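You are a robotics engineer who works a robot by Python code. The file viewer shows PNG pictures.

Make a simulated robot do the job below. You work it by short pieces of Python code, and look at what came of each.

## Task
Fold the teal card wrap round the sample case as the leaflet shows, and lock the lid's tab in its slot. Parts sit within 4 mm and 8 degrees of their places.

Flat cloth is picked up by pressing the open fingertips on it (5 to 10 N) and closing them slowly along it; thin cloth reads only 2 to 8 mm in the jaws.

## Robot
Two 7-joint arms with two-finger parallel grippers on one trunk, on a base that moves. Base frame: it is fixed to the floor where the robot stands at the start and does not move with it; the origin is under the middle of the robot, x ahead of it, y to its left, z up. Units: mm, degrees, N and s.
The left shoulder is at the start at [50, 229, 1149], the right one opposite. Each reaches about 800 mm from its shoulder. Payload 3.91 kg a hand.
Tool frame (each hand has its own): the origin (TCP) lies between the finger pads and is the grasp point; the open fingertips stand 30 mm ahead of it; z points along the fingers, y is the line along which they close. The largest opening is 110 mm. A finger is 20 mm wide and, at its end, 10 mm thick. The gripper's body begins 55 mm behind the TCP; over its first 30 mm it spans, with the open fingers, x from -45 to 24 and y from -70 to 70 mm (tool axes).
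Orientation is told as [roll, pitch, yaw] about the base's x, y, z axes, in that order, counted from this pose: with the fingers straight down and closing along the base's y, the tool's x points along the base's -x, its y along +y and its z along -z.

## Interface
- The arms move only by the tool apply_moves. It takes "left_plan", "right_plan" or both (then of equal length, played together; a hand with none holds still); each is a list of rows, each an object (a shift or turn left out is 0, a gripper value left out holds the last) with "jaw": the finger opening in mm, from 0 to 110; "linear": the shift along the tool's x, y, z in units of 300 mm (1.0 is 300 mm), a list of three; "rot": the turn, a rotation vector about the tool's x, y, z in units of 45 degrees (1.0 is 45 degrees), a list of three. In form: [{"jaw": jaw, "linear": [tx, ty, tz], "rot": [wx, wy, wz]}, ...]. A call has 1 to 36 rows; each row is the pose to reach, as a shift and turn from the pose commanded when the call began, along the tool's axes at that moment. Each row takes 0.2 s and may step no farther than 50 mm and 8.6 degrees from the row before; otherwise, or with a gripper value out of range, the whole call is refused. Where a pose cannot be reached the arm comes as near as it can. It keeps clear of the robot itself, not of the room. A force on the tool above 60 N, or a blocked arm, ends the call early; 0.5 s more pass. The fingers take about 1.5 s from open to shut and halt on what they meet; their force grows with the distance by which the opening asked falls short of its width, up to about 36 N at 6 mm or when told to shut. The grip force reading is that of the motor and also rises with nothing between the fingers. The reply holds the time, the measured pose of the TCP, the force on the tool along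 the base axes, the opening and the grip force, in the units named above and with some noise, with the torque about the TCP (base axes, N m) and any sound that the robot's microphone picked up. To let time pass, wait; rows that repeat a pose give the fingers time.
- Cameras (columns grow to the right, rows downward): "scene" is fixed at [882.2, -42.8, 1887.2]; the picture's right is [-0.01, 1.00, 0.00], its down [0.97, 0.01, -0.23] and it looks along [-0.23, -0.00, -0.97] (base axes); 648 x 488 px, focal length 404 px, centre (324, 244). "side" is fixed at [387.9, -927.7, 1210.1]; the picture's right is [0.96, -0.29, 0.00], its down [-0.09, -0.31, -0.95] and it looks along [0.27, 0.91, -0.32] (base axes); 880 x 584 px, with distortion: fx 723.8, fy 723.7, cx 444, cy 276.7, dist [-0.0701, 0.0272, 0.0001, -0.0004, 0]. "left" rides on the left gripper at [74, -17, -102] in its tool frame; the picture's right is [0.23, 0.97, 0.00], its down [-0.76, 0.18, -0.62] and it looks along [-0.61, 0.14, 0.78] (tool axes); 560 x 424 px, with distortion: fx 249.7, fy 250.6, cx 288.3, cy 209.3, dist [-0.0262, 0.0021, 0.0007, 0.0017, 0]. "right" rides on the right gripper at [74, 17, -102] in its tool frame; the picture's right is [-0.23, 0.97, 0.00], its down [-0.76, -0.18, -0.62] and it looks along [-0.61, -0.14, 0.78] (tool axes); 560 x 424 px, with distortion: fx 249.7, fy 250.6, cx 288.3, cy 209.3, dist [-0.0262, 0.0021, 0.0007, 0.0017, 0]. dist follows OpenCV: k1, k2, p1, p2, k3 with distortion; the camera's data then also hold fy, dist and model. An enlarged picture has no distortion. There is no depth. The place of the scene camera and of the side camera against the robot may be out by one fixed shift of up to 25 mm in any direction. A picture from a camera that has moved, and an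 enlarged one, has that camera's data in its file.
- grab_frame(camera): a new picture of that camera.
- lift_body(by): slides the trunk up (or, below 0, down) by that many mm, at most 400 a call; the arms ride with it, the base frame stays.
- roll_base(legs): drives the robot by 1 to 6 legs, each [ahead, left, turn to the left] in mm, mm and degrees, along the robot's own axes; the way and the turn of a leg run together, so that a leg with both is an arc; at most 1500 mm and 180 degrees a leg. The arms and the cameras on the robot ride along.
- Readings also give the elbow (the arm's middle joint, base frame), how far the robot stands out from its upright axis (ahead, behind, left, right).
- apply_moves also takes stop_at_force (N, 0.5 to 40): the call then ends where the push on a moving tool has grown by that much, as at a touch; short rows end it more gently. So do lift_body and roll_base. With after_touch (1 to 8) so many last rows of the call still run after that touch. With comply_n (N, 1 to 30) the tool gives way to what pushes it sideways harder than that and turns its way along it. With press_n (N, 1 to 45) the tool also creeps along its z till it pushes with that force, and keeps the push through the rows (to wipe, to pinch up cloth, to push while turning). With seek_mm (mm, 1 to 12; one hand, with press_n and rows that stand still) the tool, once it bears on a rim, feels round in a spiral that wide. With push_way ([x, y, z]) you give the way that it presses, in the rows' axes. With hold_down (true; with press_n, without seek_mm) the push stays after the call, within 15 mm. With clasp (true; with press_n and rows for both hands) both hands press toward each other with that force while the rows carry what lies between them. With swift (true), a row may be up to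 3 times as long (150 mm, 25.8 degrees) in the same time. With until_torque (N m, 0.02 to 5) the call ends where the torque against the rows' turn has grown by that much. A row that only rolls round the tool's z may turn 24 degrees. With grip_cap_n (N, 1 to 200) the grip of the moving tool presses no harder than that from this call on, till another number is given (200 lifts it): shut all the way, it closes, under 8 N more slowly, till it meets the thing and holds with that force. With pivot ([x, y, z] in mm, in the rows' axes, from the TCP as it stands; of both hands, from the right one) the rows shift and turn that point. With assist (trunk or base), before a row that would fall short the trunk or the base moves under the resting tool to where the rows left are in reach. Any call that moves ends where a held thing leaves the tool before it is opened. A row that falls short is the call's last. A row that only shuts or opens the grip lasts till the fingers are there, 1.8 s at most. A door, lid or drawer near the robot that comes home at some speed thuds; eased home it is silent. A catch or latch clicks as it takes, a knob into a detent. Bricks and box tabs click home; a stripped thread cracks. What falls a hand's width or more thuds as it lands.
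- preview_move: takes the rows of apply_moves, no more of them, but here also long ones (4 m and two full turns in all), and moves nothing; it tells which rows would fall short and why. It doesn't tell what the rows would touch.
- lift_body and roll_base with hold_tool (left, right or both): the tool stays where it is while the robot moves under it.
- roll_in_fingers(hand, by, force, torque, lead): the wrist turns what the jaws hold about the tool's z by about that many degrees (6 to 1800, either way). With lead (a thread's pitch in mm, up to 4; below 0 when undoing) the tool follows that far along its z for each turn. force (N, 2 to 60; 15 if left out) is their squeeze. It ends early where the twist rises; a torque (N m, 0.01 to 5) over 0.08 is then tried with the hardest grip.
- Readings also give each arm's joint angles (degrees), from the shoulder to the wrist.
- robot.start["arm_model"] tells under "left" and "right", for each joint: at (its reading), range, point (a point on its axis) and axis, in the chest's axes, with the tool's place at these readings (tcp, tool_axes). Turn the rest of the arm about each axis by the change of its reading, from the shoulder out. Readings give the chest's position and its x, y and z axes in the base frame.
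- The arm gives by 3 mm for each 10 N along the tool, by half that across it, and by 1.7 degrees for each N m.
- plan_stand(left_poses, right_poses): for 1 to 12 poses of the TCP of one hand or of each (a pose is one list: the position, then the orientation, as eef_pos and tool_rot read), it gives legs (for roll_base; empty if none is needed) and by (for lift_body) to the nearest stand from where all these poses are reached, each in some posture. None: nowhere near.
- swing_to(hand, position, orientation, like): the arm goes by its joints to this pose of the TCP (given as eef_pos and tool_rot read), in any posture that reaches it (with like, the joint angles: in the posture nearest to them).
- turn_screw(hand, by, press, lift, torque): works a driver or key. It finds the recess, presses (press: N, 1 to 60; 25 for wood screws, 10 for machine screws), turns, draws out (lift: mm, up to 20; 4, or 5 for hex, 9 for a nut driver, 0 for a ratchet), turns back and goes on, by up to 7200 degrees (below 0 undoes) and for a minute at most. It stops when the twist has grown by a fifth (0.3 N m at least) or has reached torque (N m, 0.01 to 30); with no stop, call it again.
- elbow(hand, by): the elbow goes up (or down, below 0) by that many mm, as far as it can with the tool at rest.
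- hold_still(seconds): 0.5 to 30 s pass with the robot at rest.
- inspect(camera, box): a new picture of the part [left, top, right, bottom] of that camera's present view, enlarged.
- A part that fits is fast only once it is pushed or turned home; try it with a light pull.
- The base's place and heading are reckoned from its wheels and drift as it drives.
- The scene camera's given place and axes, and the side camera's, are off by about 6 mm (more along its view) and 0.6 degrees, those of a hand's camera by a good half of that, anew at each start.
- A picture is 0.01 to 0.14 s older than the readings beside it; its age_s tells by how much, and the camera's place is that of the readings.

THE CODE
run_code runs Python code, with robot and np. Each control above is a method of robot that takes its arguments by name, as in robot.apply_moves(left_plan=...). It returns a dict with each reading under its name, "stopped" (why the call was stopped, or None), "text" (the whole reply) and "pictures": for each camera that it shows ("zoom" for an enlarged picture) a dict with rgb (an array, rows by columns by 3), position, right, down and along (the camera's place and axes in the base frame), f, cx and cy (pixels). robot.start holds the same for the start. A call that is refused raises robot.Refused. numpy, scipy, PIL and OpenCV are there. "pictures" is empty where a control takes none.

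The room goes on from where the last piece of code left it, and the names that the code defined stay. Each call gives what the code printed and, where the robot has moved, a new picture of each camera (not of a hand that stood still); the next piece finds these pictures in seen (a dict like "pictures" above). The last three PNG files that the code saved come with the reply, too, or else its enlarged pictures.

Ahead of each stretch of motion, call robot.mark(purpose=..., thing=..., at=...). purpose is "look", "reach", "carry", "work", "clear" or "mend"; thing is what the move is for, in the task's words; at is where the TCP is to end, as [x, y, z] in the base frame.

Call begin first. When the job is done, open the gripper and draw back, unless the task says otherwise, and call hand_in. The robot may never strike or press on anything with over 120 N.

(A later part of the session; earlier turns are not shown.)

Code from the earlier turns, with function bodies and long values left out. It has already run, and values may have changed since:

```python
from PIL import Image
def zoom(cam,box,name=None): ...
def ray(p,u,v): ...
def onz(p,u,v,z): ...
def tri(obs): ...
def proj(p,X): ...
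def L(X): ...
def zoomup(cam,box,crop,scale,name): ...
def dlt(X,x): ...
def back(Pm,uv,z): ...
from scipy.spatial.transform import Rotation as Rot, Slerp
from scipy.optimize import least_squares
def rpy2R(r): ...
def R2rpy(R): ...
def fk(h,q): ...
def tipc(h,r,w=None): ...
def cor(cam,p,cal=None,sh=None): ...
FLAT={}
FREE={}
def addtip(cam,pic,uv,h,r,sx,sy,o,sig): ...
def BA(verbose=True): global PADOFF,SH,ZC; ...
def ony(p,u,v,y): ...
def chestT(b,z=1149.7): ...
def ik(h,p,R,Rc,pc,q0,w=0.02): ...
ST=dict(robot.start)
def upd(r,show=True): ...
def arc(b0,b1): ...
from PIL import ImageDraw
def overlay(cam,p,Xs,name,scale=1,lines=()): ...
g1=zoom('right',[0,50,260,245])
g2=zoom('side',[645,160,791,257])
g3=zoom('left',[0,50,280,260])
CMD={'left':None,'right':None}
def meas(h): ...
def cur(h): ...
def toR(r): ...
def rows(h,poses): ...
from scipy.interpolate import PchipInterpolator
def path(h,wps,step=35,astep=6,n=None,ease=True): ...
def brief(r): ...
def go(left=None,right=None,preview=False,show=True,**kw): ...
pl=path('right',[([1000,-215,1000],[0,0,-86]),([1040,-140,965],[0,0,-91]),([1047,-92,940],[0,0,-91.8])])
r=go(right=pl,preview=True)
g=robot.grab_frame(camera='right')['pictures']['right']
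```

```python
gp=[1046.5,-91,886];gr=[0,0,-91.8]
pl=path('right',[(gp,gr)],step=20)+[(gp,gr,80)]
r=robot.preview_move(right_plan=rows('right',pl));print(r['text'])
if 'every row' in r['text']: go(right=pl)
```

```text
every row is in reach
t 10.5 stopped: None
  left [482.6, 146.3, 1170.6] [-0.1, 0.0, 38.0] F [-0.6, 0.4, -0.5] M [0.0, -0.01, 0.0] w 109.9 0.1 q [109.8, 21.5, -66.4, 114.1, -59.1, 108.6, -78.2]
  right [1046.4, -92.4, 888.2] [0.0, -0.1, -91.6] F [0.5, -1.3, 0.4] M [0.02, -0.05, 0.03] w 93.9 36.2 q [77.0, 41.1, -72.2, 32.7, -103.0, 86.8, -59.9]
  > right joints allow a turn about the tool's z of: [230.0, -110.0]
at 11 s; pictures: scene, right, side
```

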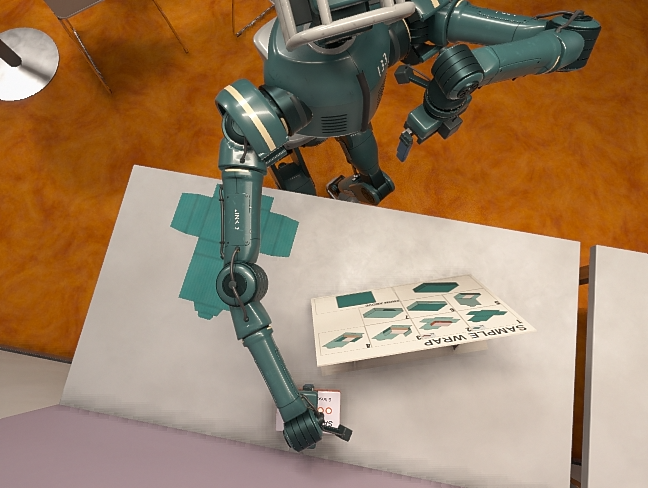

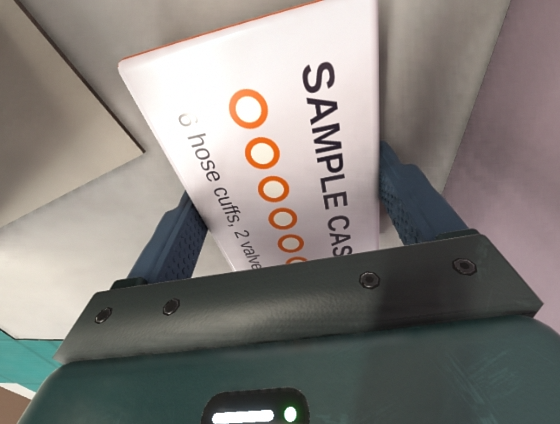

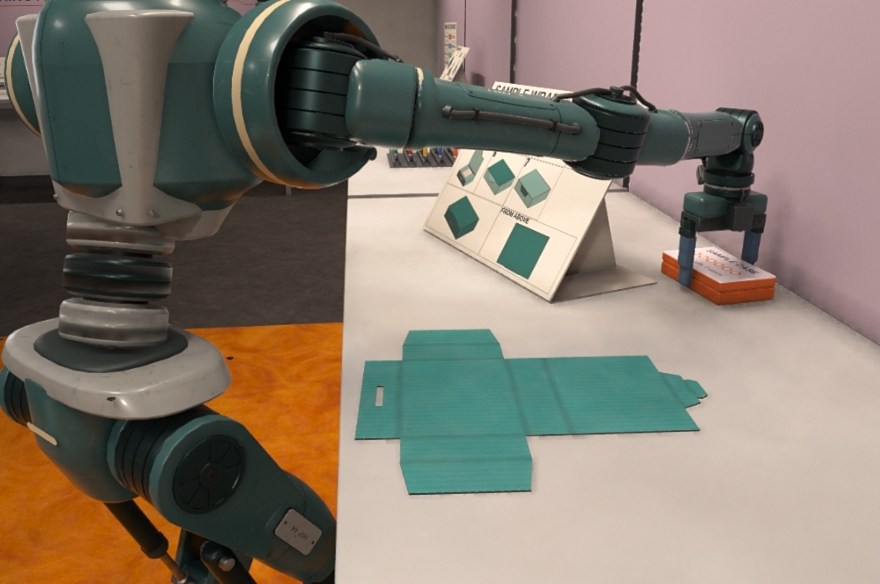

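```python
robot.mark(purpose='carry',thing='sample case',at=[588,-303,889])
pl=path('right',[([1042,-105,915],[0,0,-92]),([990,-215,935],[0,0,-95]),([860,-285,935],[0,0,-100]),([690,-322,930],[0,0,-104])],step=34)
r=robot.preview_move(right_plan=rows('right',pl));print(r['text'])
if 'every row' in r['text']: go(right=pl)
```

```text
every row is in reach
t 12.6 stopped: stopped in row 8 (right hand): the held thing left the tool; the commanded pose is now the measured one
  left [483.0, 146.6, 1170.4] [-0.1, 0.0, 38.0] F [0.0, -0.8, -0.1] M [-0.04, -0.01, 0.04] w 109.9 0.0 q [109.7, 21.5, -66.4, 114.1, -59.1, 108.6, -78.2]
  right [913.9, -264.6, 936.9] [0.1, 0.1, -97.9] F [-0.6, 0.2, -0.9] M [0.01, -0.02, 0.0] w 80.0 0.0 q [65.5, 89.8, -69.3, 93.2, -90.4, 86.1, -40.7]
  > right joints allow a turn about the tool's z of: [210.0, -130.0]
  > stopped in row 8 (right hand): the held thing left the tool; the commanded pose is now the measured one
at 13 s; pictures: scene, right, side
```

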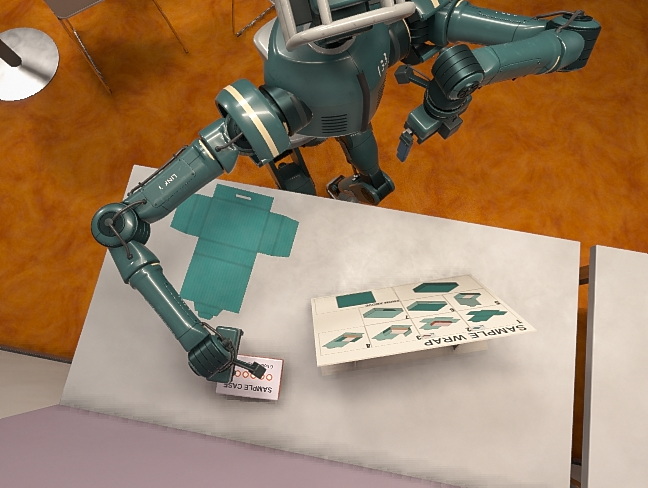

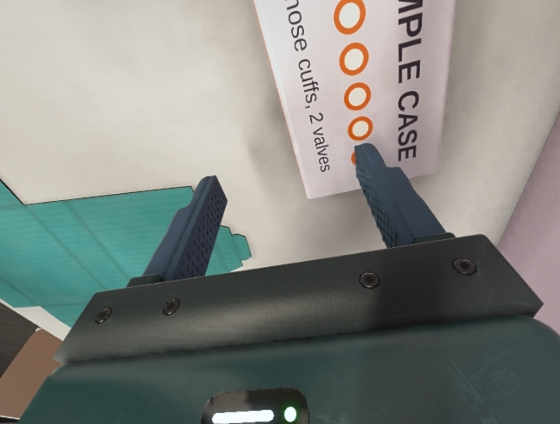

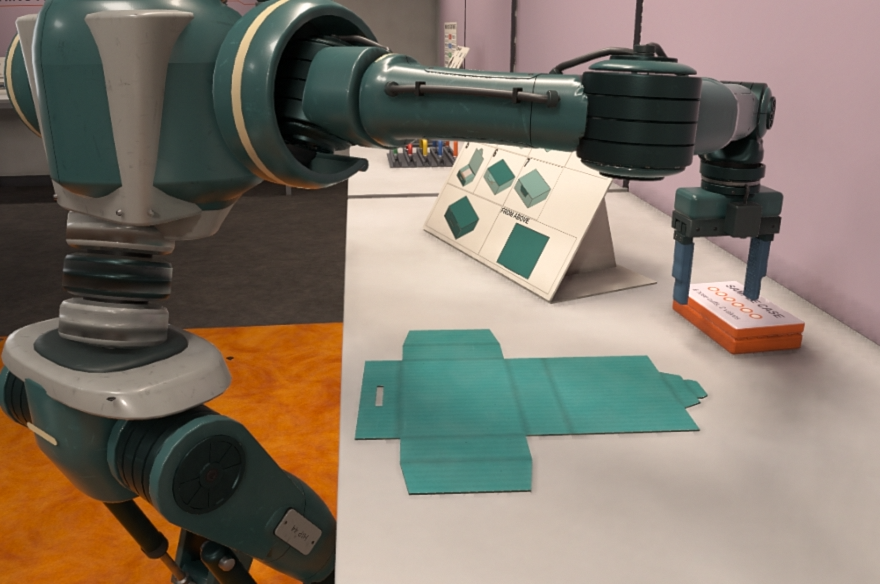

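```python
h1=zoom('side',[660,235,836,362],'a.png');h2=zoom('scene',[195,335,303,416],'b.png');h3=zoom('right',[230,0,500,205],'c.png')
```

```text
at 13 s; pictures: a.png, b.png, c.png
```

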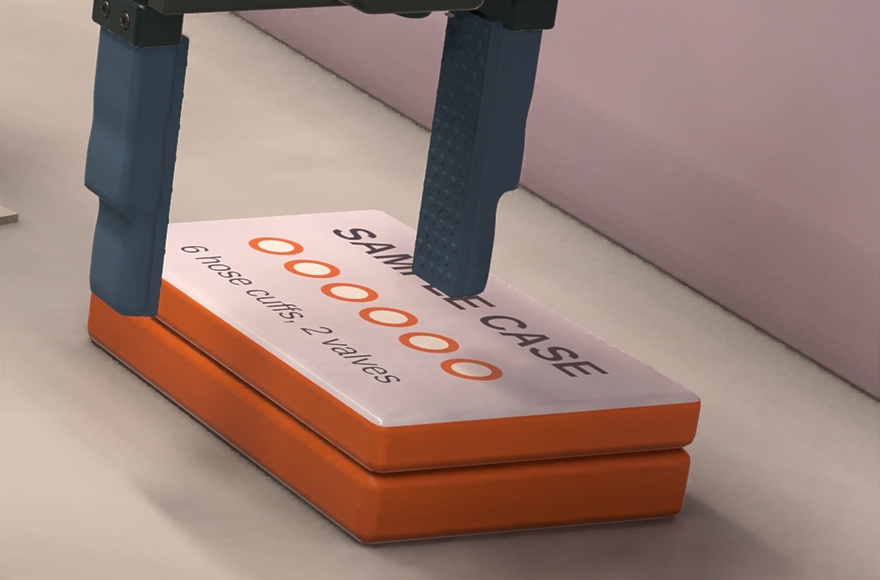

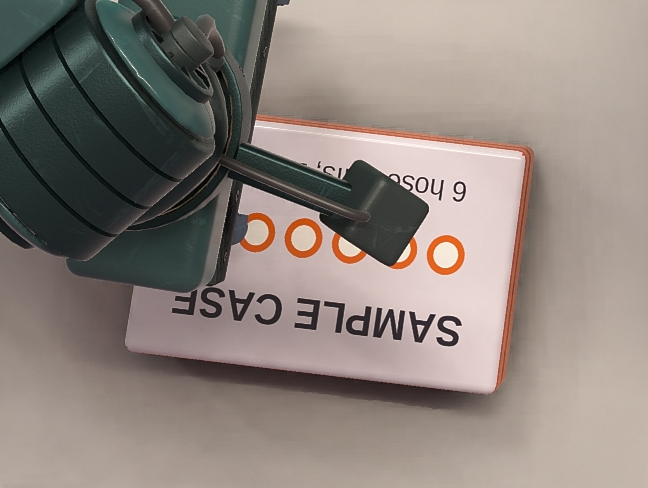

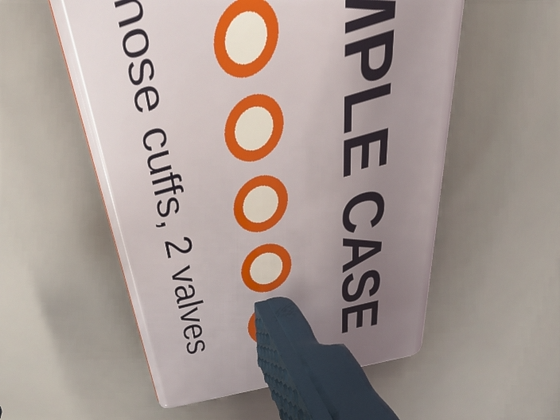

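```python
zc_=883.5
a=cor('scene',h2);nl=onz(a,527,150,zc_);fl=onz(a,495,395,zc_);fr=onz(a,124,350,zc_)
print(nl,fl,fr,(nl+fr)/2,np.degrees(np.arctan2(*(fl-fr)[1::-1]))-90)
a=cor('right',h3);nr2=onz(a,161,408,zc_);fr2=onz(a,421,353,zc_);print(nr2,fr2)
cc=[onz(a,*uv,zc_) for uv in ((246,37),(254,128),(261,204),(266,268))];print(cc,np.degrees(np.arctan2(*(cc[0]-cc[3])[1::-1]))-90)
e1=onz(a,463,2,zc_);e2=onz(a,55,2,zc_);print(e1,e2,np.degrees(np.arctan2(*(e1-fr2)[1::-1]))-90,np.degrees(np.arctan2(*(e2-nr2)[1::-1]))-90)
a=cor('scene',h2);print([onz(a,*uv,zc_) for uv in ((446,254),(303,238))])
a=cor('side',h1);print(tri([(a,702,397),(cor('scene',h2),124,350)]),onz(a,366,544,849),onz(a,383,428,zc_))
```

```text
[ 925.3 -153.8  883.5] [1018.2 -163.3  883.5] [1003.1 -310.8  883.5] [ 964.2 -232.3  883.5] -5.834128596948844
[ 915.4 -303.   883.5] [1007.6 -313.2  883.5]
[array([ 969. , -205.5,  883.5]), array([ 966.9, -224.9,  883.5]), array([ 965. , -244.3,  883.5]), array([ 962.8, -263.5,  883.5])] -6.139584224212456
[1017.5 -217.3  883.5] [ 929.  -183.3  883.5] -5.842152307020584 -6.51265078556257
[array([ 965.5, -184.8,  883.5]), array([ 960.1, -242.2,  883.5])]
(array([1002.9, -310.7,  883.1]), [np.float64(0.3542169521150347), np.float64(0.3542169521149892)]) [ 913.3 -300.7  849. ] [ 909.8 -304.8  883.5]
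at 13 s; pictures: none, as the robot has not moved
```

```python
robot.mark(purpose='mend',thing='sample case',at=[968.7,-234.5,882])
gr=[0,0,-96.1];gp=[968.7,-234.5,882]
pl=path('right',[([965,-236,928],gr,110),([968.7,-234.5,918],gr,110),(gp,gr,110)],step=14)+[(gp,gr,0),(gp,gr,0)]
go(right=pl)
k0=robot.grab_frame(camera='right')['pictures']['right']
if ST['stopped'] is None:
    robot.mark(purpose='carry',thing='sample case',at=[588,-303,885])
    go(right=path('right',[([966,-236,894],gr)],n=4))
zoom('side',[660,235,836,362],'a.png')
```

```text
t 15.5 stopped: None
  left [482.6, 146.3, 1170.6] [-0.1, 0.0, 38.0] F [-0.4, 0.3, 0.0] M [-0.01, -0.02, 0.04] w 109.9 0.0 q [109.8, 21.5, -66.4, 114.1, -59.1, 108.6, -78.2]
  right [968.8, -235.5, 879.7] [0.3, 0.1, -96.2] F [-0.4, 0.4, 0.4] M [-0.02, -0.05, -0.01] w 93.8 35.9 q [62.4, 76.2, -69.2, 75.9, -94.8, 82.3, -46.8]
  > right joints allow a turn about the tool's z of: [220.0, -120.0]
t 16.7 stopped: None
  left [482.7, 146.2, 1170.6] [-0.1, 0.0, 38.0] F [0.6, -0.2, -0.5] M [0.0, 0.01, 0.02] w 109.9 0.0 q [109.8, 21.5, -66.4, 114.1, -59.1, 108.6, -78.2]
  right [965.6, -236.7, 894.4] [0.4, 0.1, -96.2] F [0.5, 0.1, -2.5] M [-0.02, 0.0, 0.02] w 93.8 35.4 q [63.3, 77.3, -68.5, 77.4, -94.6, 83.9, -46.4]
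  > right joints allow a turn about the tool's z of: [210.0, -120.0]
at 17 s; pictures: scene, right, side, a.png
```

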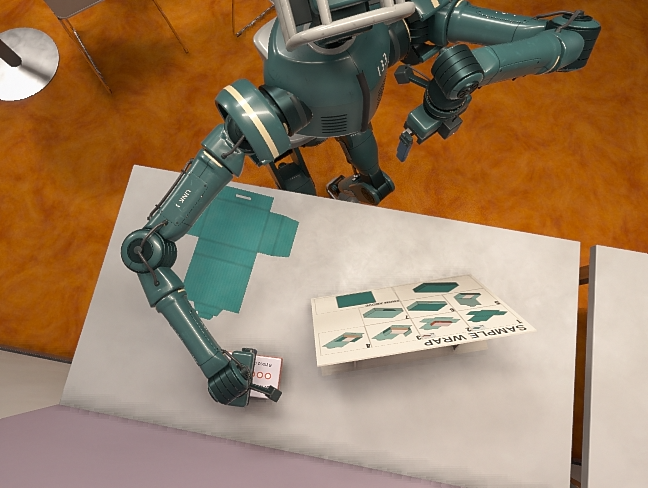

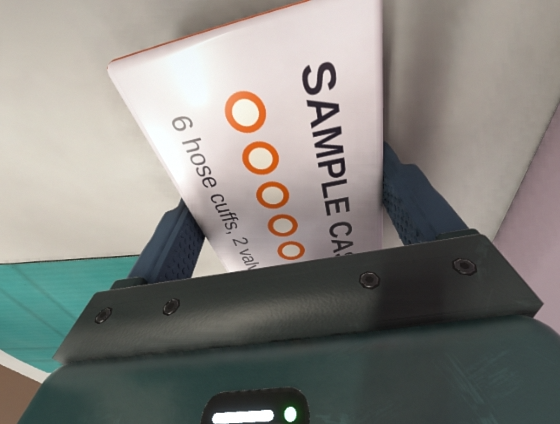

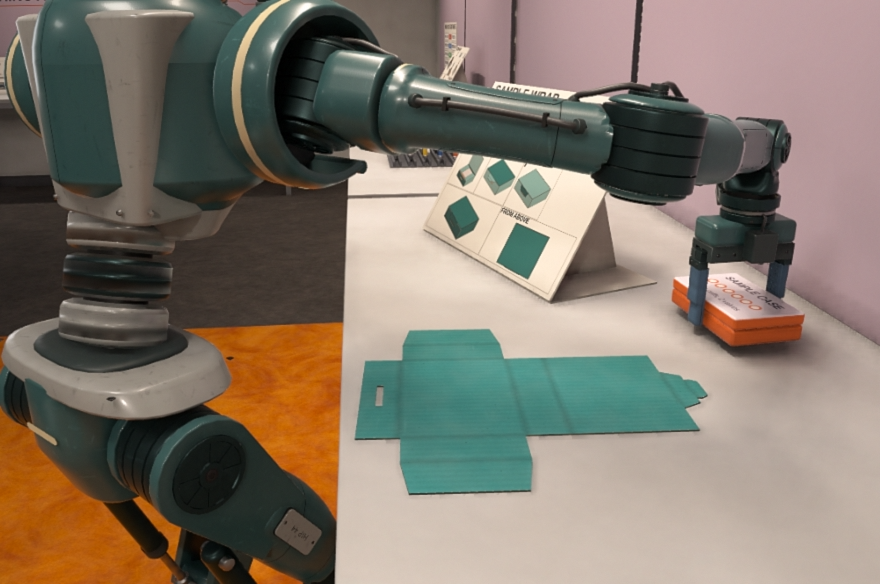

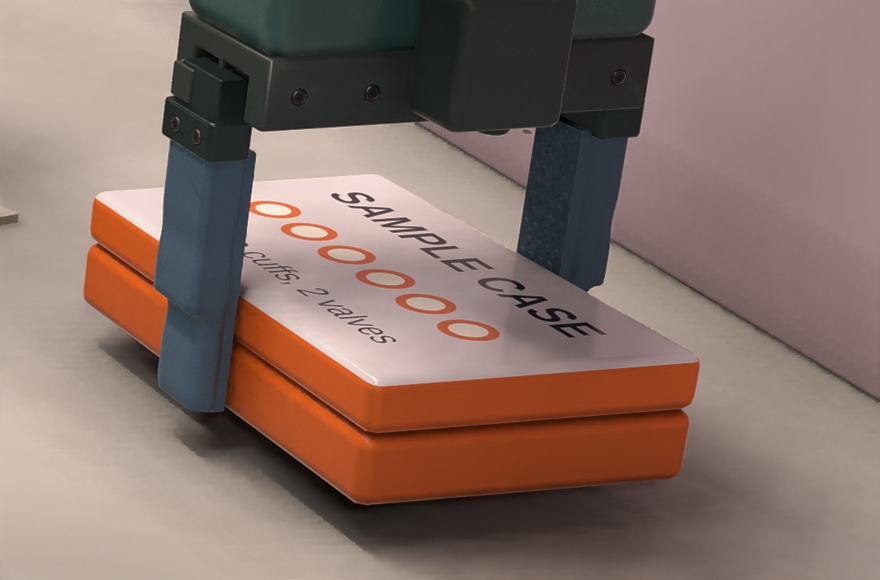

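```python
from scipy import ndimage as ndi
def rings(p):
    im=p['rgb'].astype(float);m=(im[...,0]-im[...,2]>75)&(im[...,0]>130)
    f=ndi.binary_fill_holes(m)&~m;l,n=ndi.label(f);out=[]
    for i in range(1,n+1):
        if 40<(l==i).sum()<4000: out.append(ndi.center_of_mass(l==i)[::-1])
    return np.array([o for o in out if 200<o[0]<330])
r0=rings(k0);r1=rings(seen['right']);print(r0.tolist(),r1.tolist())
if np.abs(r0[:4]-r1[:4]).max()<1.0:
    pl=path('right',[([860,-282,900],[0,0,-100]),([690,-322,900],[0,0,-104])],step=17)
    go(right=pl)
    print(rings(robot.grab_frame(camera='right')['pictures']['right']))
```

```text
[[244.86288848263254, 112.03656307129799], [260.08493150684933, 158.05479452054794], [272.3138686131387, 195.05109489051094], [282.22477064220186, 225.1697247706422], [290.6242424242424, 250.24848484848485]] [[244.88440366972478, 112.06788990825689], [260.08493150684933, 158.05479452054794], [272.2644927536232, 195.08333333333334], [282.22477064220186, 225.1697247706422], [290.66265060240966, 250.22289156626505]]
t 20.6 stopped: None
  left [482.6, 146.3, 1170.6] [-0.1, 0.0, 38.0] F [-0.1, 0.0, 0.5] M [0.0, 0.0, 0.01] w 109.9 0.0 q [109.7, 21.5, -66.4, 114.2, -59.1, 108.6, -78.2]
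  right [690.5, -322.1, 899.2] [0.1, 0.0, -104.2] F [-0.2, 0.0, -2.5] M [0.04, -0.01, 0.02] w 93.8 35.8 q [56.3, 127.9, -87.0, 138.7, -94.8, 59.0, -25.1]
  > right joints allow a turn about the tool's z of: [200.0, -140.0]
[[245.  112. ]
 [260.1 158. ]
 [272.3 195.1]
 [282.3 225.4]
 [290.6 250.2]]
at 21 s; pictures: scene, right, side
```

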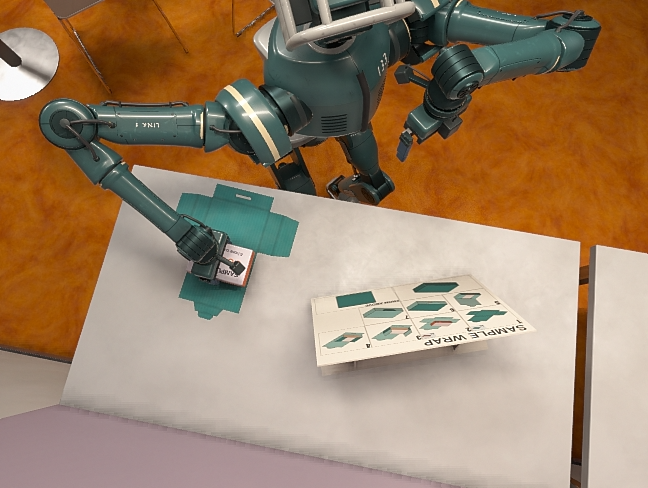

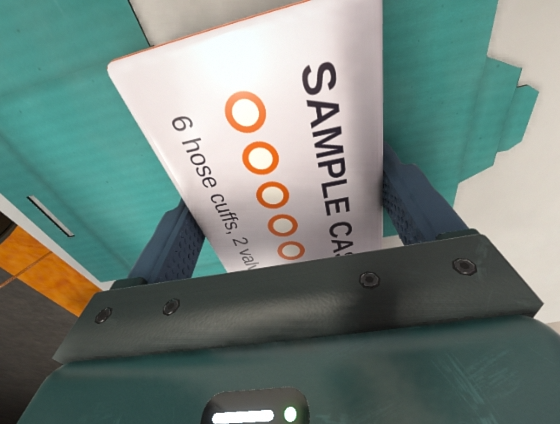

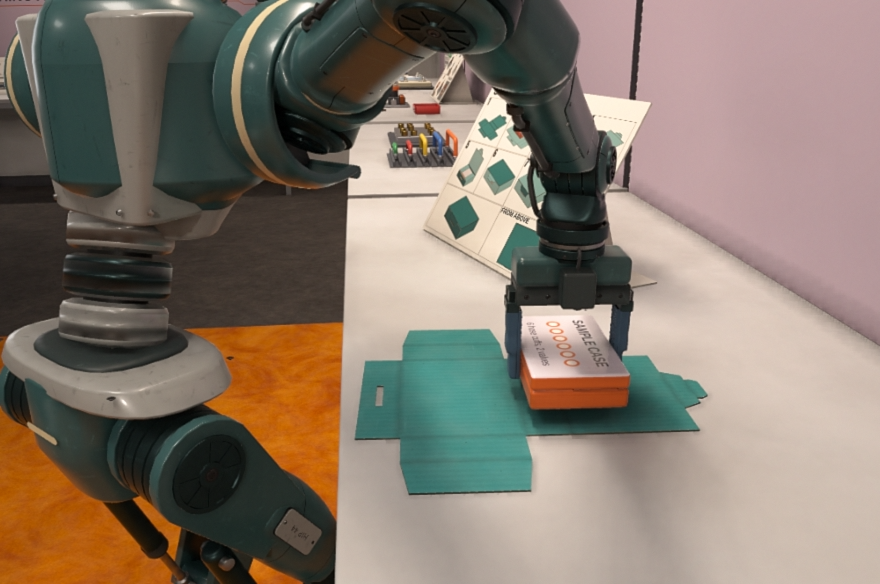

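```python
r=upd(robot.roll_base(legs=[arc(ST['robot x, y, heading'],[143.5,-191.4,-14.1])],hold_tool='right'));CMD={'left':None,'right':None}
g=robot.grab_frame(camera='right')['pictures']['right'];print(rings(g))
```

```text
time_s: 28.2
left_eef_pos: [428.8, -217.9, 1170.8]
left_tool_rot: [0.0, 0.0, -14.2]
left_wrist_force: [-0.5, 0.3, 0.5]
left_moment: [0.0, -0.01, -0.02]
left_grip_width: 109.9
left_finger_force: 0.1
left_joint angles: [109.8, 21.5, -66.4, 114.1, -59.1, 108.6, -78.2]
left_elbow: [534.9, 42.8, 1251.2]
right_eef_pos: [687.5, -324.5, 900.9]
right_tool_rot: [0.1, 0.0, -104.1]
right_wrist_force: [0.1, -1.3, -2.1]
right_moment: [0.04, 0.01, 0.03]
right_grip_width: 93.8
right_finger_force: 36.1
right_joint angles: [77.6, 0.2, -77.5, 51.9, -107.6, 92.0, -39.9]
right_elbow: [431.5, -482.9, 1086.1]
trunk travel left (down, up): [-368.0, 135.0]
robot x, y, heading: [140.8, -195.9, -13.9]
stands out: [623.0, 295.0, 389.0, 295.0]
chest position: [141.3, -194.6, 1148.6]
chest axes: [[0.9699, -0.2435, 0.0], [0.2435, 0.9699, -0.0001], [0.0, 0.0001, 1.0]]
[[244.9 111.9]
 [260.1 158. ]
 [272.3 195. ]
 [282.2 225.2]
 [290.6 250.4]]
at 28 s; pictures: scene, left, side
```

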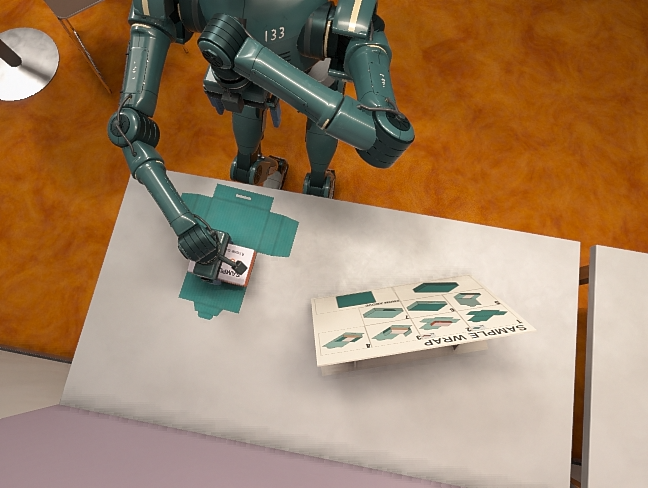

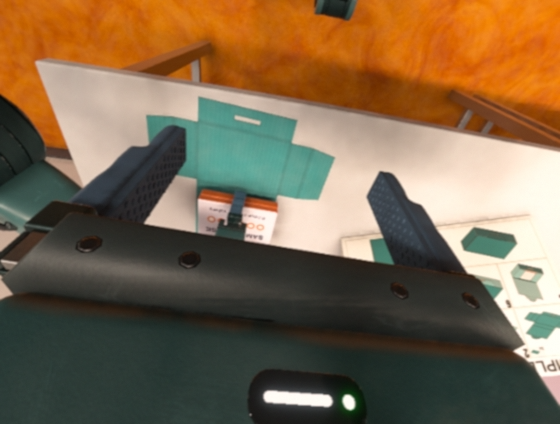

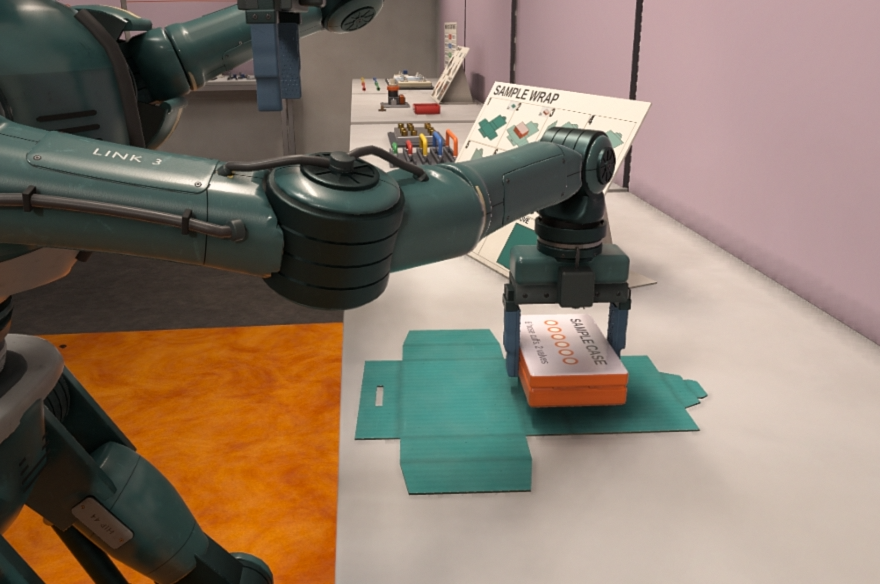

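```python
W0=np.array([577.8,-299.1,-14.1])  # wrap in start frame
def WP(W,u,v,z=0):
    c,s=np.cos(np.radians(W[2])),np.sin(np.radians(W[2]));return np.array([W[0]+c*u-s*v,W[1]+s*u+c*v,ZC+z])
def WL(W,X):
    c,s=np.cos(np.radians(W[2])),np.sin(np.radians(W[2]));d=np.array(X)-[W[0],W[1],ZC];return np.array([c*d[0]+s*d[1],-s*d[0]+c*d[1],d[2]])
for k,v in FLAT.items(): print(k,WL(W0,np.r_[v,ZC]))
half=[(-99.7,81.5),(-58.2,81.5),(-58.2,121.5),(-49.8,166),(49.8,166),(58.2,121.5),(58.2,81.5),(223.7,81.5),(223.7,39.6),(244.2,29.8),(244.2,20),(250.4,20),(257.6,15)]
outl=half+[(u,-v) for u,v in half[::-1]]+half[:1]
slot=[(-83.5,-21.3),(-83.5,21.3),(-76.7,21.3),(-76.7,-21.3),(-83.5,-21.3)]
def flatlines(W): return [[WP(W,*a) for a in outl],[WP(W,*a) for a in slot]]
m1=zoom('left',[140,85,345,240]);overlay('left',m1,flatlines(W0)[0],'a.png',2)
m2=robot.grab_frame(camera='right')['pictures']['right'];overlay('right',m2,flatlines(W0)[0]+flatlines(W0)[1],'b.png',2)
m3=zoom('side',[470,290,690,440]);overlay('side',m3,flatlines(W0)[0]+list(tipc('right',ST).values()),'c.png',1)
```

```text
frontR [-100.   -81.4    0. ]
frontL [-100.1   82.1    0. ]
baseFR [-58.4 -82.2   0. ]
baseFL [-57.9  82.7   0. ]
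baseBR [ 58.3 -82.4   0. ]
baseBL [58.1 81.8  0. ]
flapRF [ -50.1 -166.4    0. ]
flapRB [  49.4 -166.7    0. ]
flapLB [ 49.4 166.7   0. ]
flapLF [-50.2 166.6   0. ]
lidR [223.7 -81.6   0. ]
lidL [223.9  81.6   0. ]
at 28 s; pictures: a.png, b.png, c.png
```

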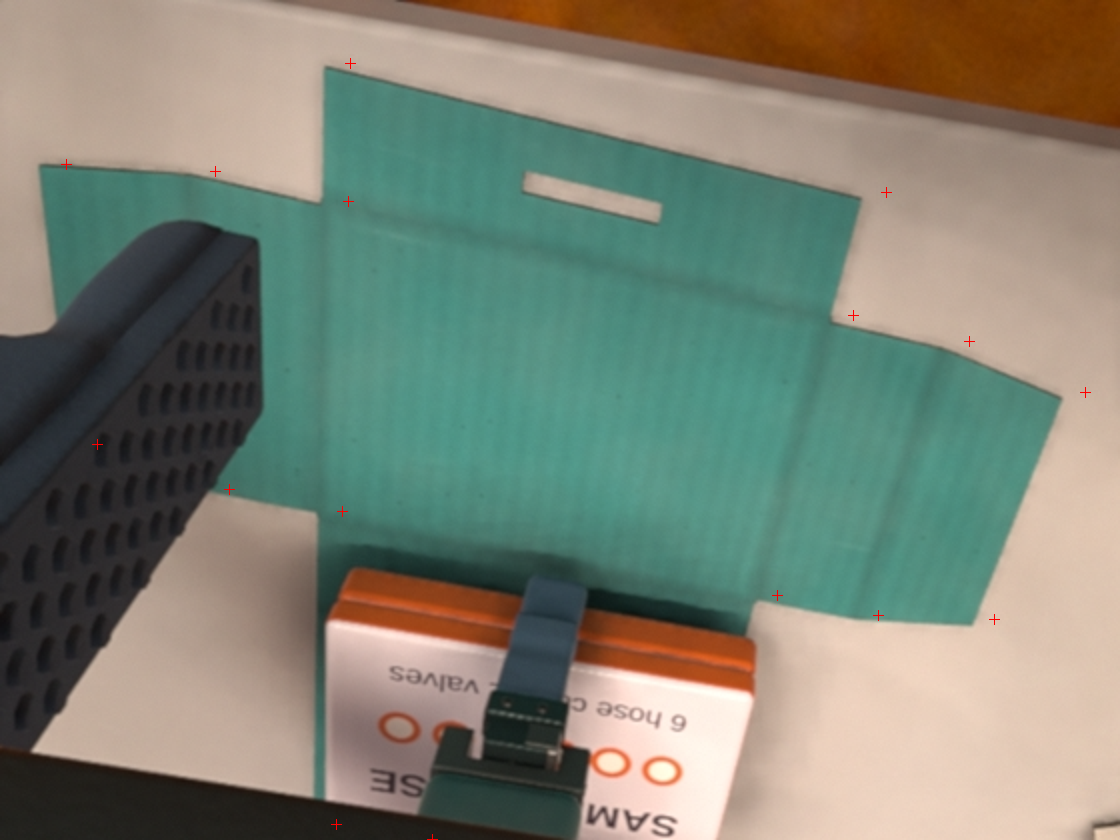

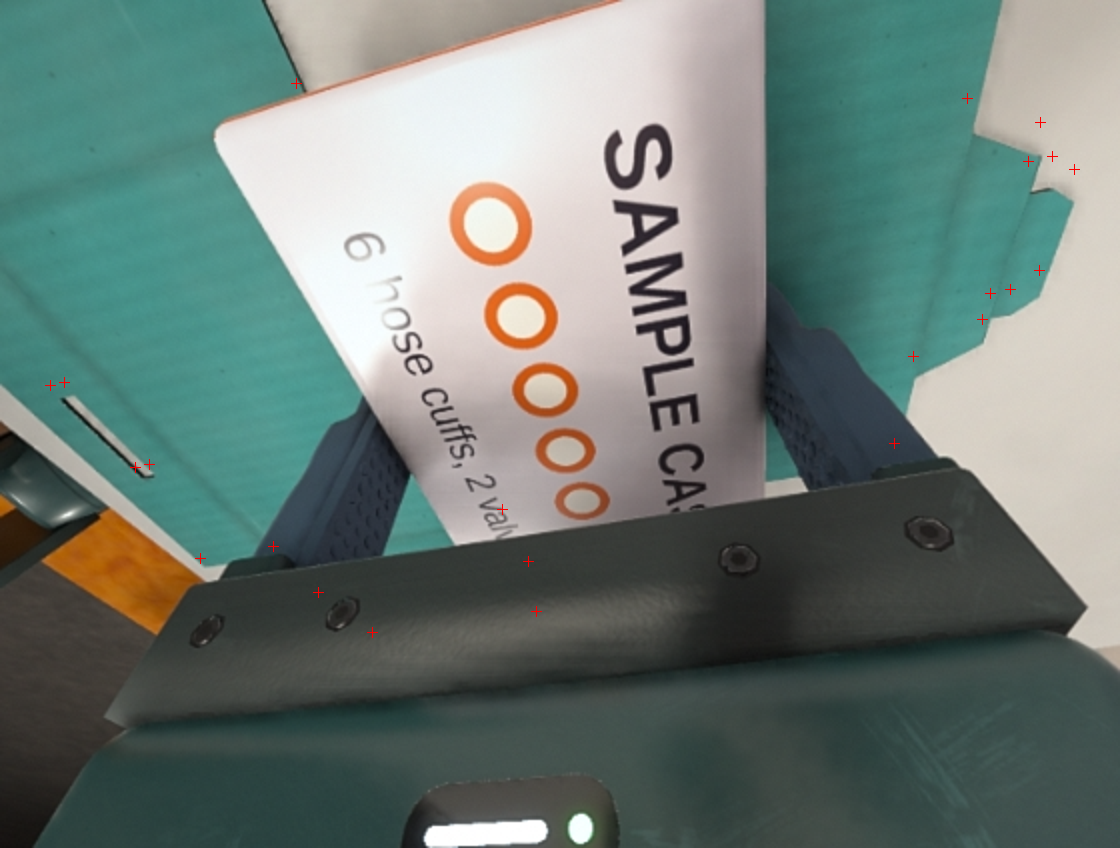

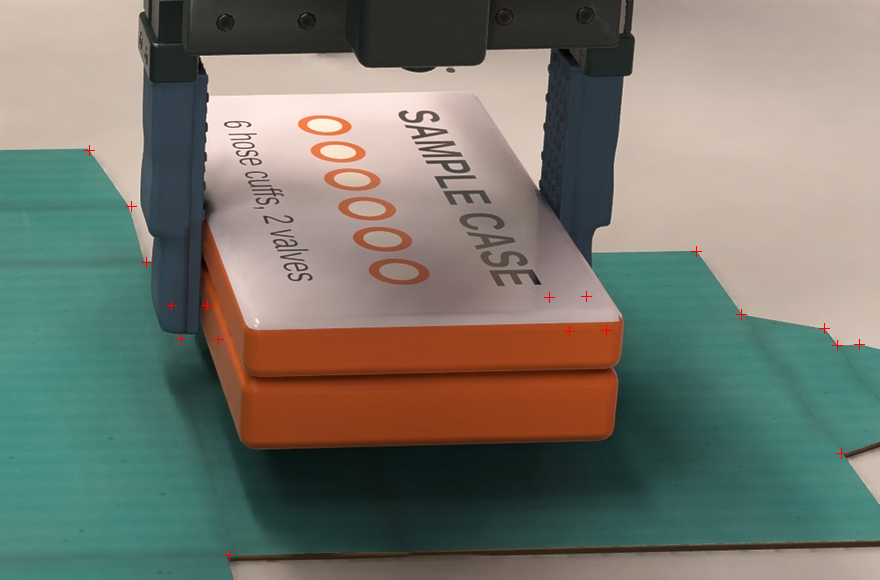

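```python
def fitW(obs,W,free_z=False):
    def f(x):
        return np.concatenate([proj(p,WP(x,*a)+[0,0,x[3] if free_z else 0])[0]-np.array(uv) for p,a,uv in obs]+[[x[3]*0.01]])
    s=least_squares(f,np.r_[W,0]);return s.x,np.sqrt(np.mean(s.fun**2))
a=cor('left',m1);b_=cor('right',m2);hh=lambda u,v:(u/2-.25,v/2-.25)
oL=[(a,(-100,-81.7),hh(325,67)),(a,(-100,81.7),hh(861,199)),(a,(-58.2,-82.2),hh(322,204)),(a,(-58.2,82.2),hh(831,323)),(a,(-49.8,-166.6),hh(39,165)),(a,(-49.8,166.6),hh(1062,398)),(a,(49.8,166.6),hh(973,626)),(a,(58.2,82.2),hh(756,600)),(a,(58.2,-82.2),hh(318,512))]
oR=[(b_,(223.7,39.6),hh(974,133)),(b_,(244.2,29.8),hh(1042,156)),(b_,(257.6,15),hh(1073,201)),(b_,(257.6,-15),hh(1040,296)),(b_,(244.2,-29.8),hh(984,343)),(b_,(223.7,-39.6),hh(916,378)),(b_,(-76.7,21.3),hh(76,395)),(b_,(-83.5,21.3),hh(61,399)),(b_,(-100,-81.7),hh(206,567))]
for o in (oL,oR,oL+oR): print([np.round(v,2).tolist() for v in fitW(o,W0)],[np.round(v,2).tolist() for v in fitW(o,W0,True)])
W=fitW(oL+oR,W0)[0][:3]
ztop=ST['right_eef_pos'][2]+3.8
rr=[WL(W,onz(b_,*uv,ztop)) for uv in rings(m2)];print(np.array(rr),WL(W,ST['right_eef_pos']))
print('left cam',[WL(W,onz(a,*hh(*uv),ztop)) for uv in ((399,727),(662,771),(326,618),(754,692))])
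print('tri',WL(W,tri([(a,*hh(662,771)),(b_,*rings(m2)[0])])[0]))
s_=cor('side',m3);print('side',[WL(W0,onz(s_,*uv,ztop)) for uv in ((324.5,125),(398,272),(244,329),(624,322))])
```

```text
[[579.32, -307.36, -14.49, 0.0], 0.33] [[579.36, -307.38, -14.49, -0.11], 0.33]
[[578.91, -305.43, -14.88, 0.0], 1.41] [[577.95, -305.4, -14.67, 1.93], 0.3]
[[578.9, -306.77, -14.61, 0.0], 1.39] [[578.22, -306.46, -14.52, 1.74], 0.97]
[[103.1  59.4  54.3]
 [103.2  40.1  54.3]
 [103.4  20.7  54.3]
 [103.5   1.4  54.3]] [109.6  10.2  50.5]
left cam [array([106.1, -37.8,  54.3]), array([104.6,  58. ,  54.3]), array([ 62.4, -64.3,  54.3]), array([59.3, 83.1, 54.3])]
tri [103.5  58.7  55.1]
side [array([104.1,  55.3,  54.3]), array([105.1, -39.6,  54.3]), array([ 61.8, -68.9,  54.3]), array([153.8, -69.4,  54.3])]
at 28 s; pictures: none, as the robot has not moved
```

```python
W=np.array([578.6,-306.5,-14.55]);gr=[0,0,W[2]-90]
robot.mark(purpose='carry',thing='sample case',at=WP(W,8,0,31).tolist())
go(right=path('right',[(WP(W,20,0,46),gr),(WP(W,8,0,36),gr)],step=14))
go(right=path('right',[(WP(W,8,0,29.5),gr)],n=6,ease=False),stop_at_force=3.5)
m2=robot.grab_frame(camera='right')['pictures']['right'];overlay('right',m2,flatlines(W)[0]+flatlines(W)[1],'b.png',2)
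def casebox(W,u=8,v=0,h=35):
    return [WP(W,u+a*47,v+b*76,z) for z in (0,h) for a,b in((-1,-1),(1,-1),(1,1),(-1,1))]
m3=zoom('side',[380,290,600,440]);overlay('side',m3,casebox(W0),'c.png',1)
m1=zoom('left',[160,85,325,210]);overlay('left',m1,casebox(W),'a.png',2)
print(WL(W,ST['right_eef_pos']))
```

```text
t 30.3 stopped: None
  left [429.1, -218.0, 1170.7] [0.0, 0.0, -14.2] F [0.1, 0.9, 0.7] M [0.01, 0.01, 0.01] w 109.9 0.1 q [109.8, 21.5, -66.4, 114.1, -59.1, 108.6, -78.2]
  right [587.2, -308.6, 883.9] [-0.1, -0.2, -104.6] F [0.1, -0.1, -2.3] M [-0.01, -0.01, 0.0] w 93.8 35.2 q [71.7, 12.7, -79.2, 85.8, -108.3, 95.2, -18.9]
  > right joints allow a turn about the tool's z of: [200.0, -150.0]
t 31.9 stopped: stopped in row 6 (right hand): the force on the tool changed by as much as was asked; the commanded pose now lies on the row's line, as far along as the tool got
  left [429.0, -218.0, 1170.7] [0.0, 0.0, -14.2] F [-0.4, 0.1, 0.1] M [-0.05, 0.01, 0.01] w 109.9 0.1 q [109.8, 21.5, -66.4, 114.1, -59.1, 108.6, -78.2]
  right [586.7, -310.1, 883.6] [0.2, 0.2, -104.6] F [-0.9, 0.3, -1.6] M [-0.01, -0.03, 0.03] w 93.8 35.7 q [71.5, 12.9, -79.3, 85.9, -108.5, 94.7, -18.9]
  > right joints allow a turn about the tool's z of: [200.0, -150.0]
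  > stopped in row 6 (right hand): the force on the tool changed by as much as was asked; the commanded pose now lies on the row's line, as far along as the tool got
[ 8.7 -1.4 33.2]
at 32 s; pictures: scene, right, side, b.png, c.png, a.png
```

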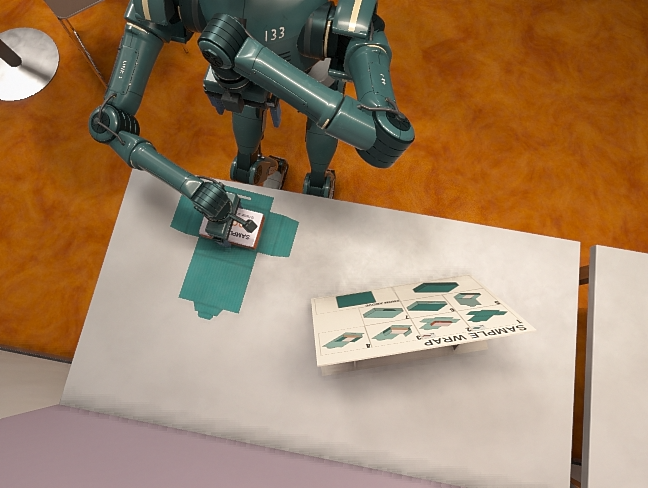

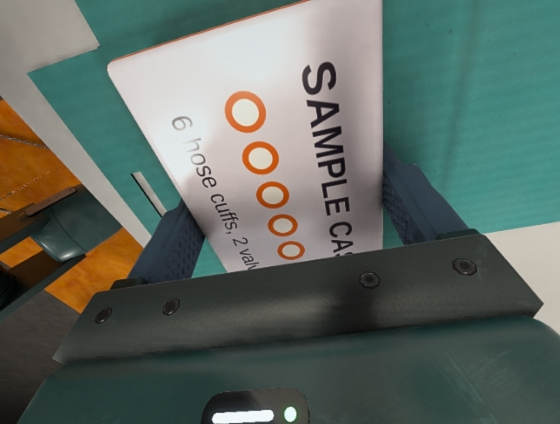

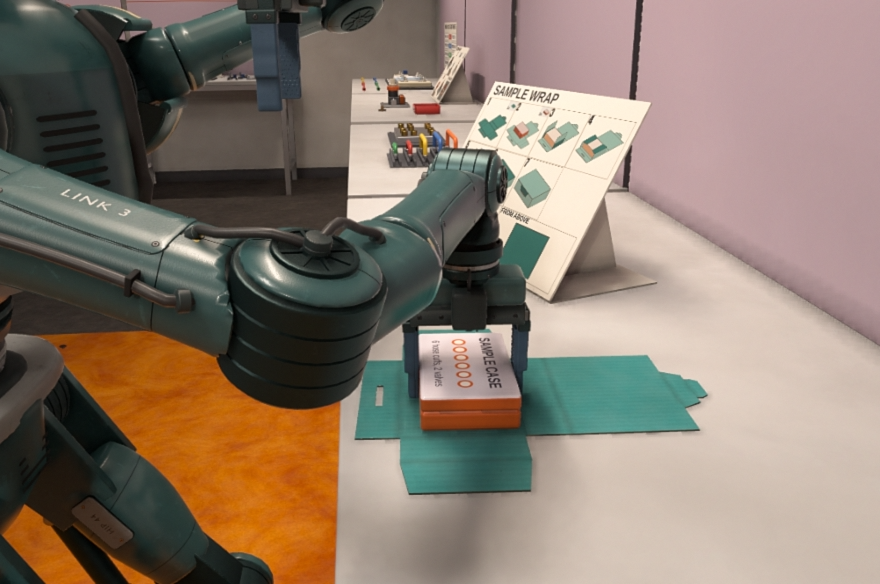

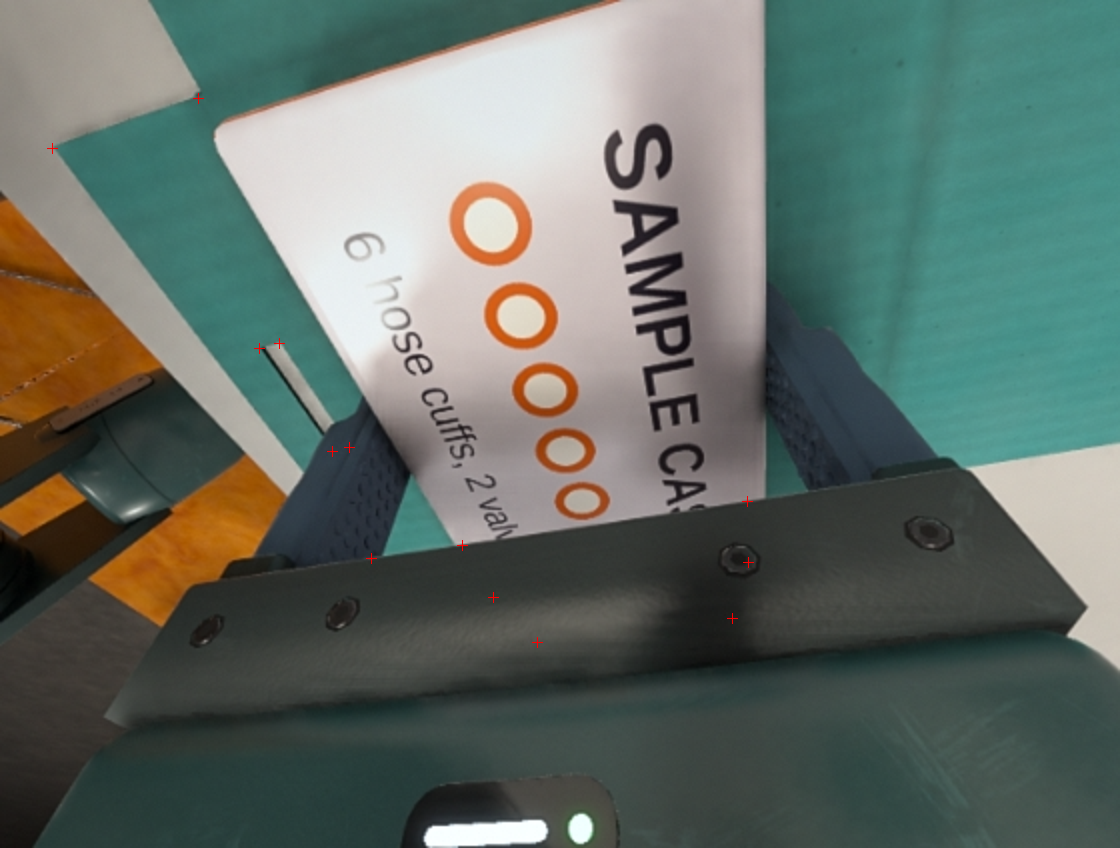

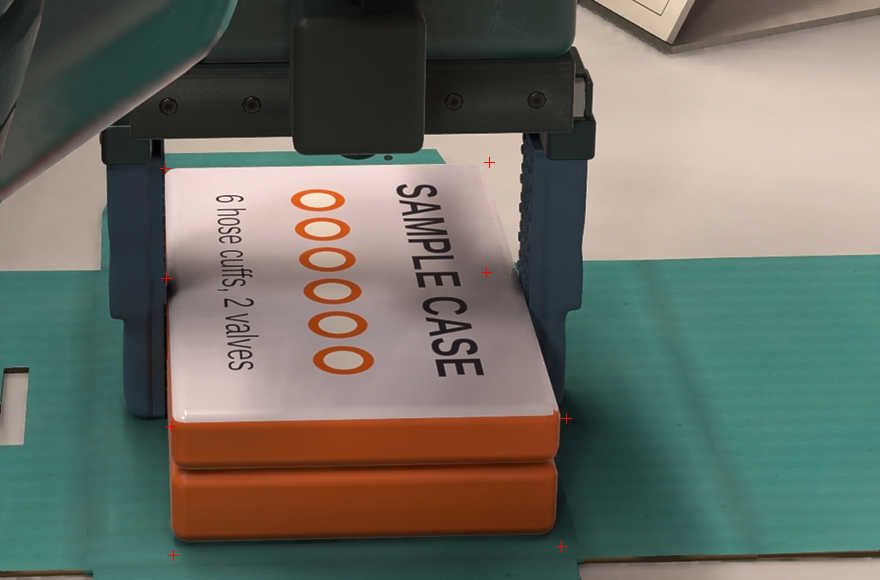

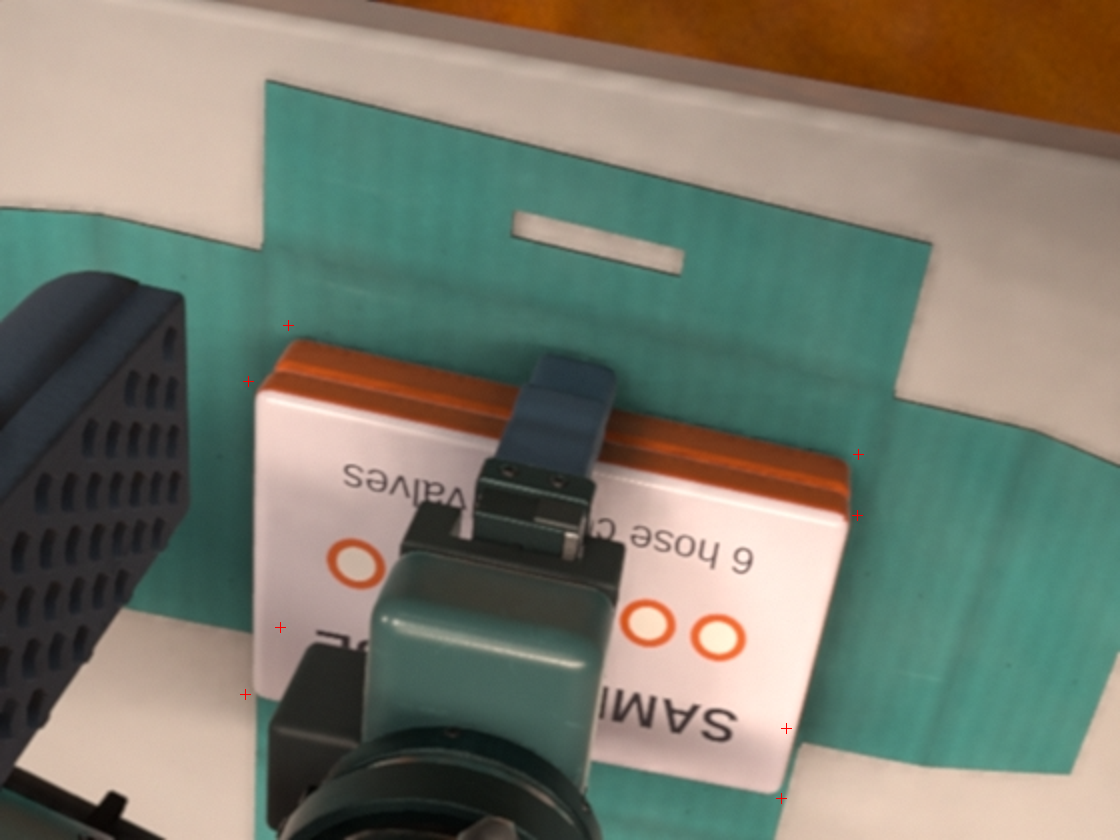

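```python
def RW(roll=0,pitch=0,yaw=0): return Rot.from_euler('z',W[2],degrees=True).as_matrix()@rpy2R([roll,pitch,yaw])
def sideP(h,v,z,tau,w,u=0,jaw=None):
    s=-1 if h=='right' else 1;R=RW(-s*tau)
    return (WP(W,u,s*v,z)-R@np.array([0,s*w/2,30]),R,jaw)
# check the whole fold for reach
go(left=[sideP('left',171,8,3,65),sideP('left',157,36,30,65),sideP('left',60,44,30,50)],right=[sideP('right',171,8,3,65),sideP('right',157,36,30,65),sideP('right',60,44,30,50)],preview=True)
robot.mark(purpose='clear',thing='sample case',at=WP(W,8,0,80).tolist())
p,R=cur('right')
go(right=[(p,R,106),(p,R,106)],show=False)
robot.mark(purpose='reach',thing='side walls of the wrap',at=sideP('right',171,0,3,65)[0].tolist())
plR=path('right',[(p+[0,0,48],R,106),(WP(W,4,-60,88),RW(1,0,-45),65),sideP('right',168,50,3,65,jaw=65),sideP('right',172,8,3,65,jaw=65)],n=24,step=25,astep=6)
plL=path('left',[sideP('left',165,110,3,65,u=-25,jaw=65),sideP('left',172,8,3,65,jaw=65)],n=24)
go(left=plL,right=plR)
def tipA(h):
    s=-1 if h=='right' else 1;p,R=meas(h);return WL(W,p+R@np.array([0,s*ST[h+'_grip_width']/2,30]))
print(tipA('left'),tipA('right'))
```

```text
every row is in reach
t 37.9 stopped: None
  left [613.8, -171.1, 890.5] [-2.9, -0.1, -14.4] F [0.3, -0.7, -0.3] M [-0.02, 0.02, -0.01] w 65.2 0.1 q [82.2, 38.7, -92.3, 101.9, -96.2, 81.5, -116.6]
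  right [543.1, -440.5, 891.2] [2.4, 0.1, -14.5] F [-0.4, 0.6, 0.0] M [0.01, 0.02, -0.02] w 65.3 0.1 q [72.9, 38.6, -80.4, 102.4, -102.0, 89.5, -116.9]
  > left joints allow a turn about the tool's z of: [50.0, -290.0]
  > right joints allow a turn about the tool's z of: [300.0, -50.0]
[  0.  170.9   8.5] [  -0.7 -170.     9.4]
at 38 s; pictures: scene, right, left, side
```

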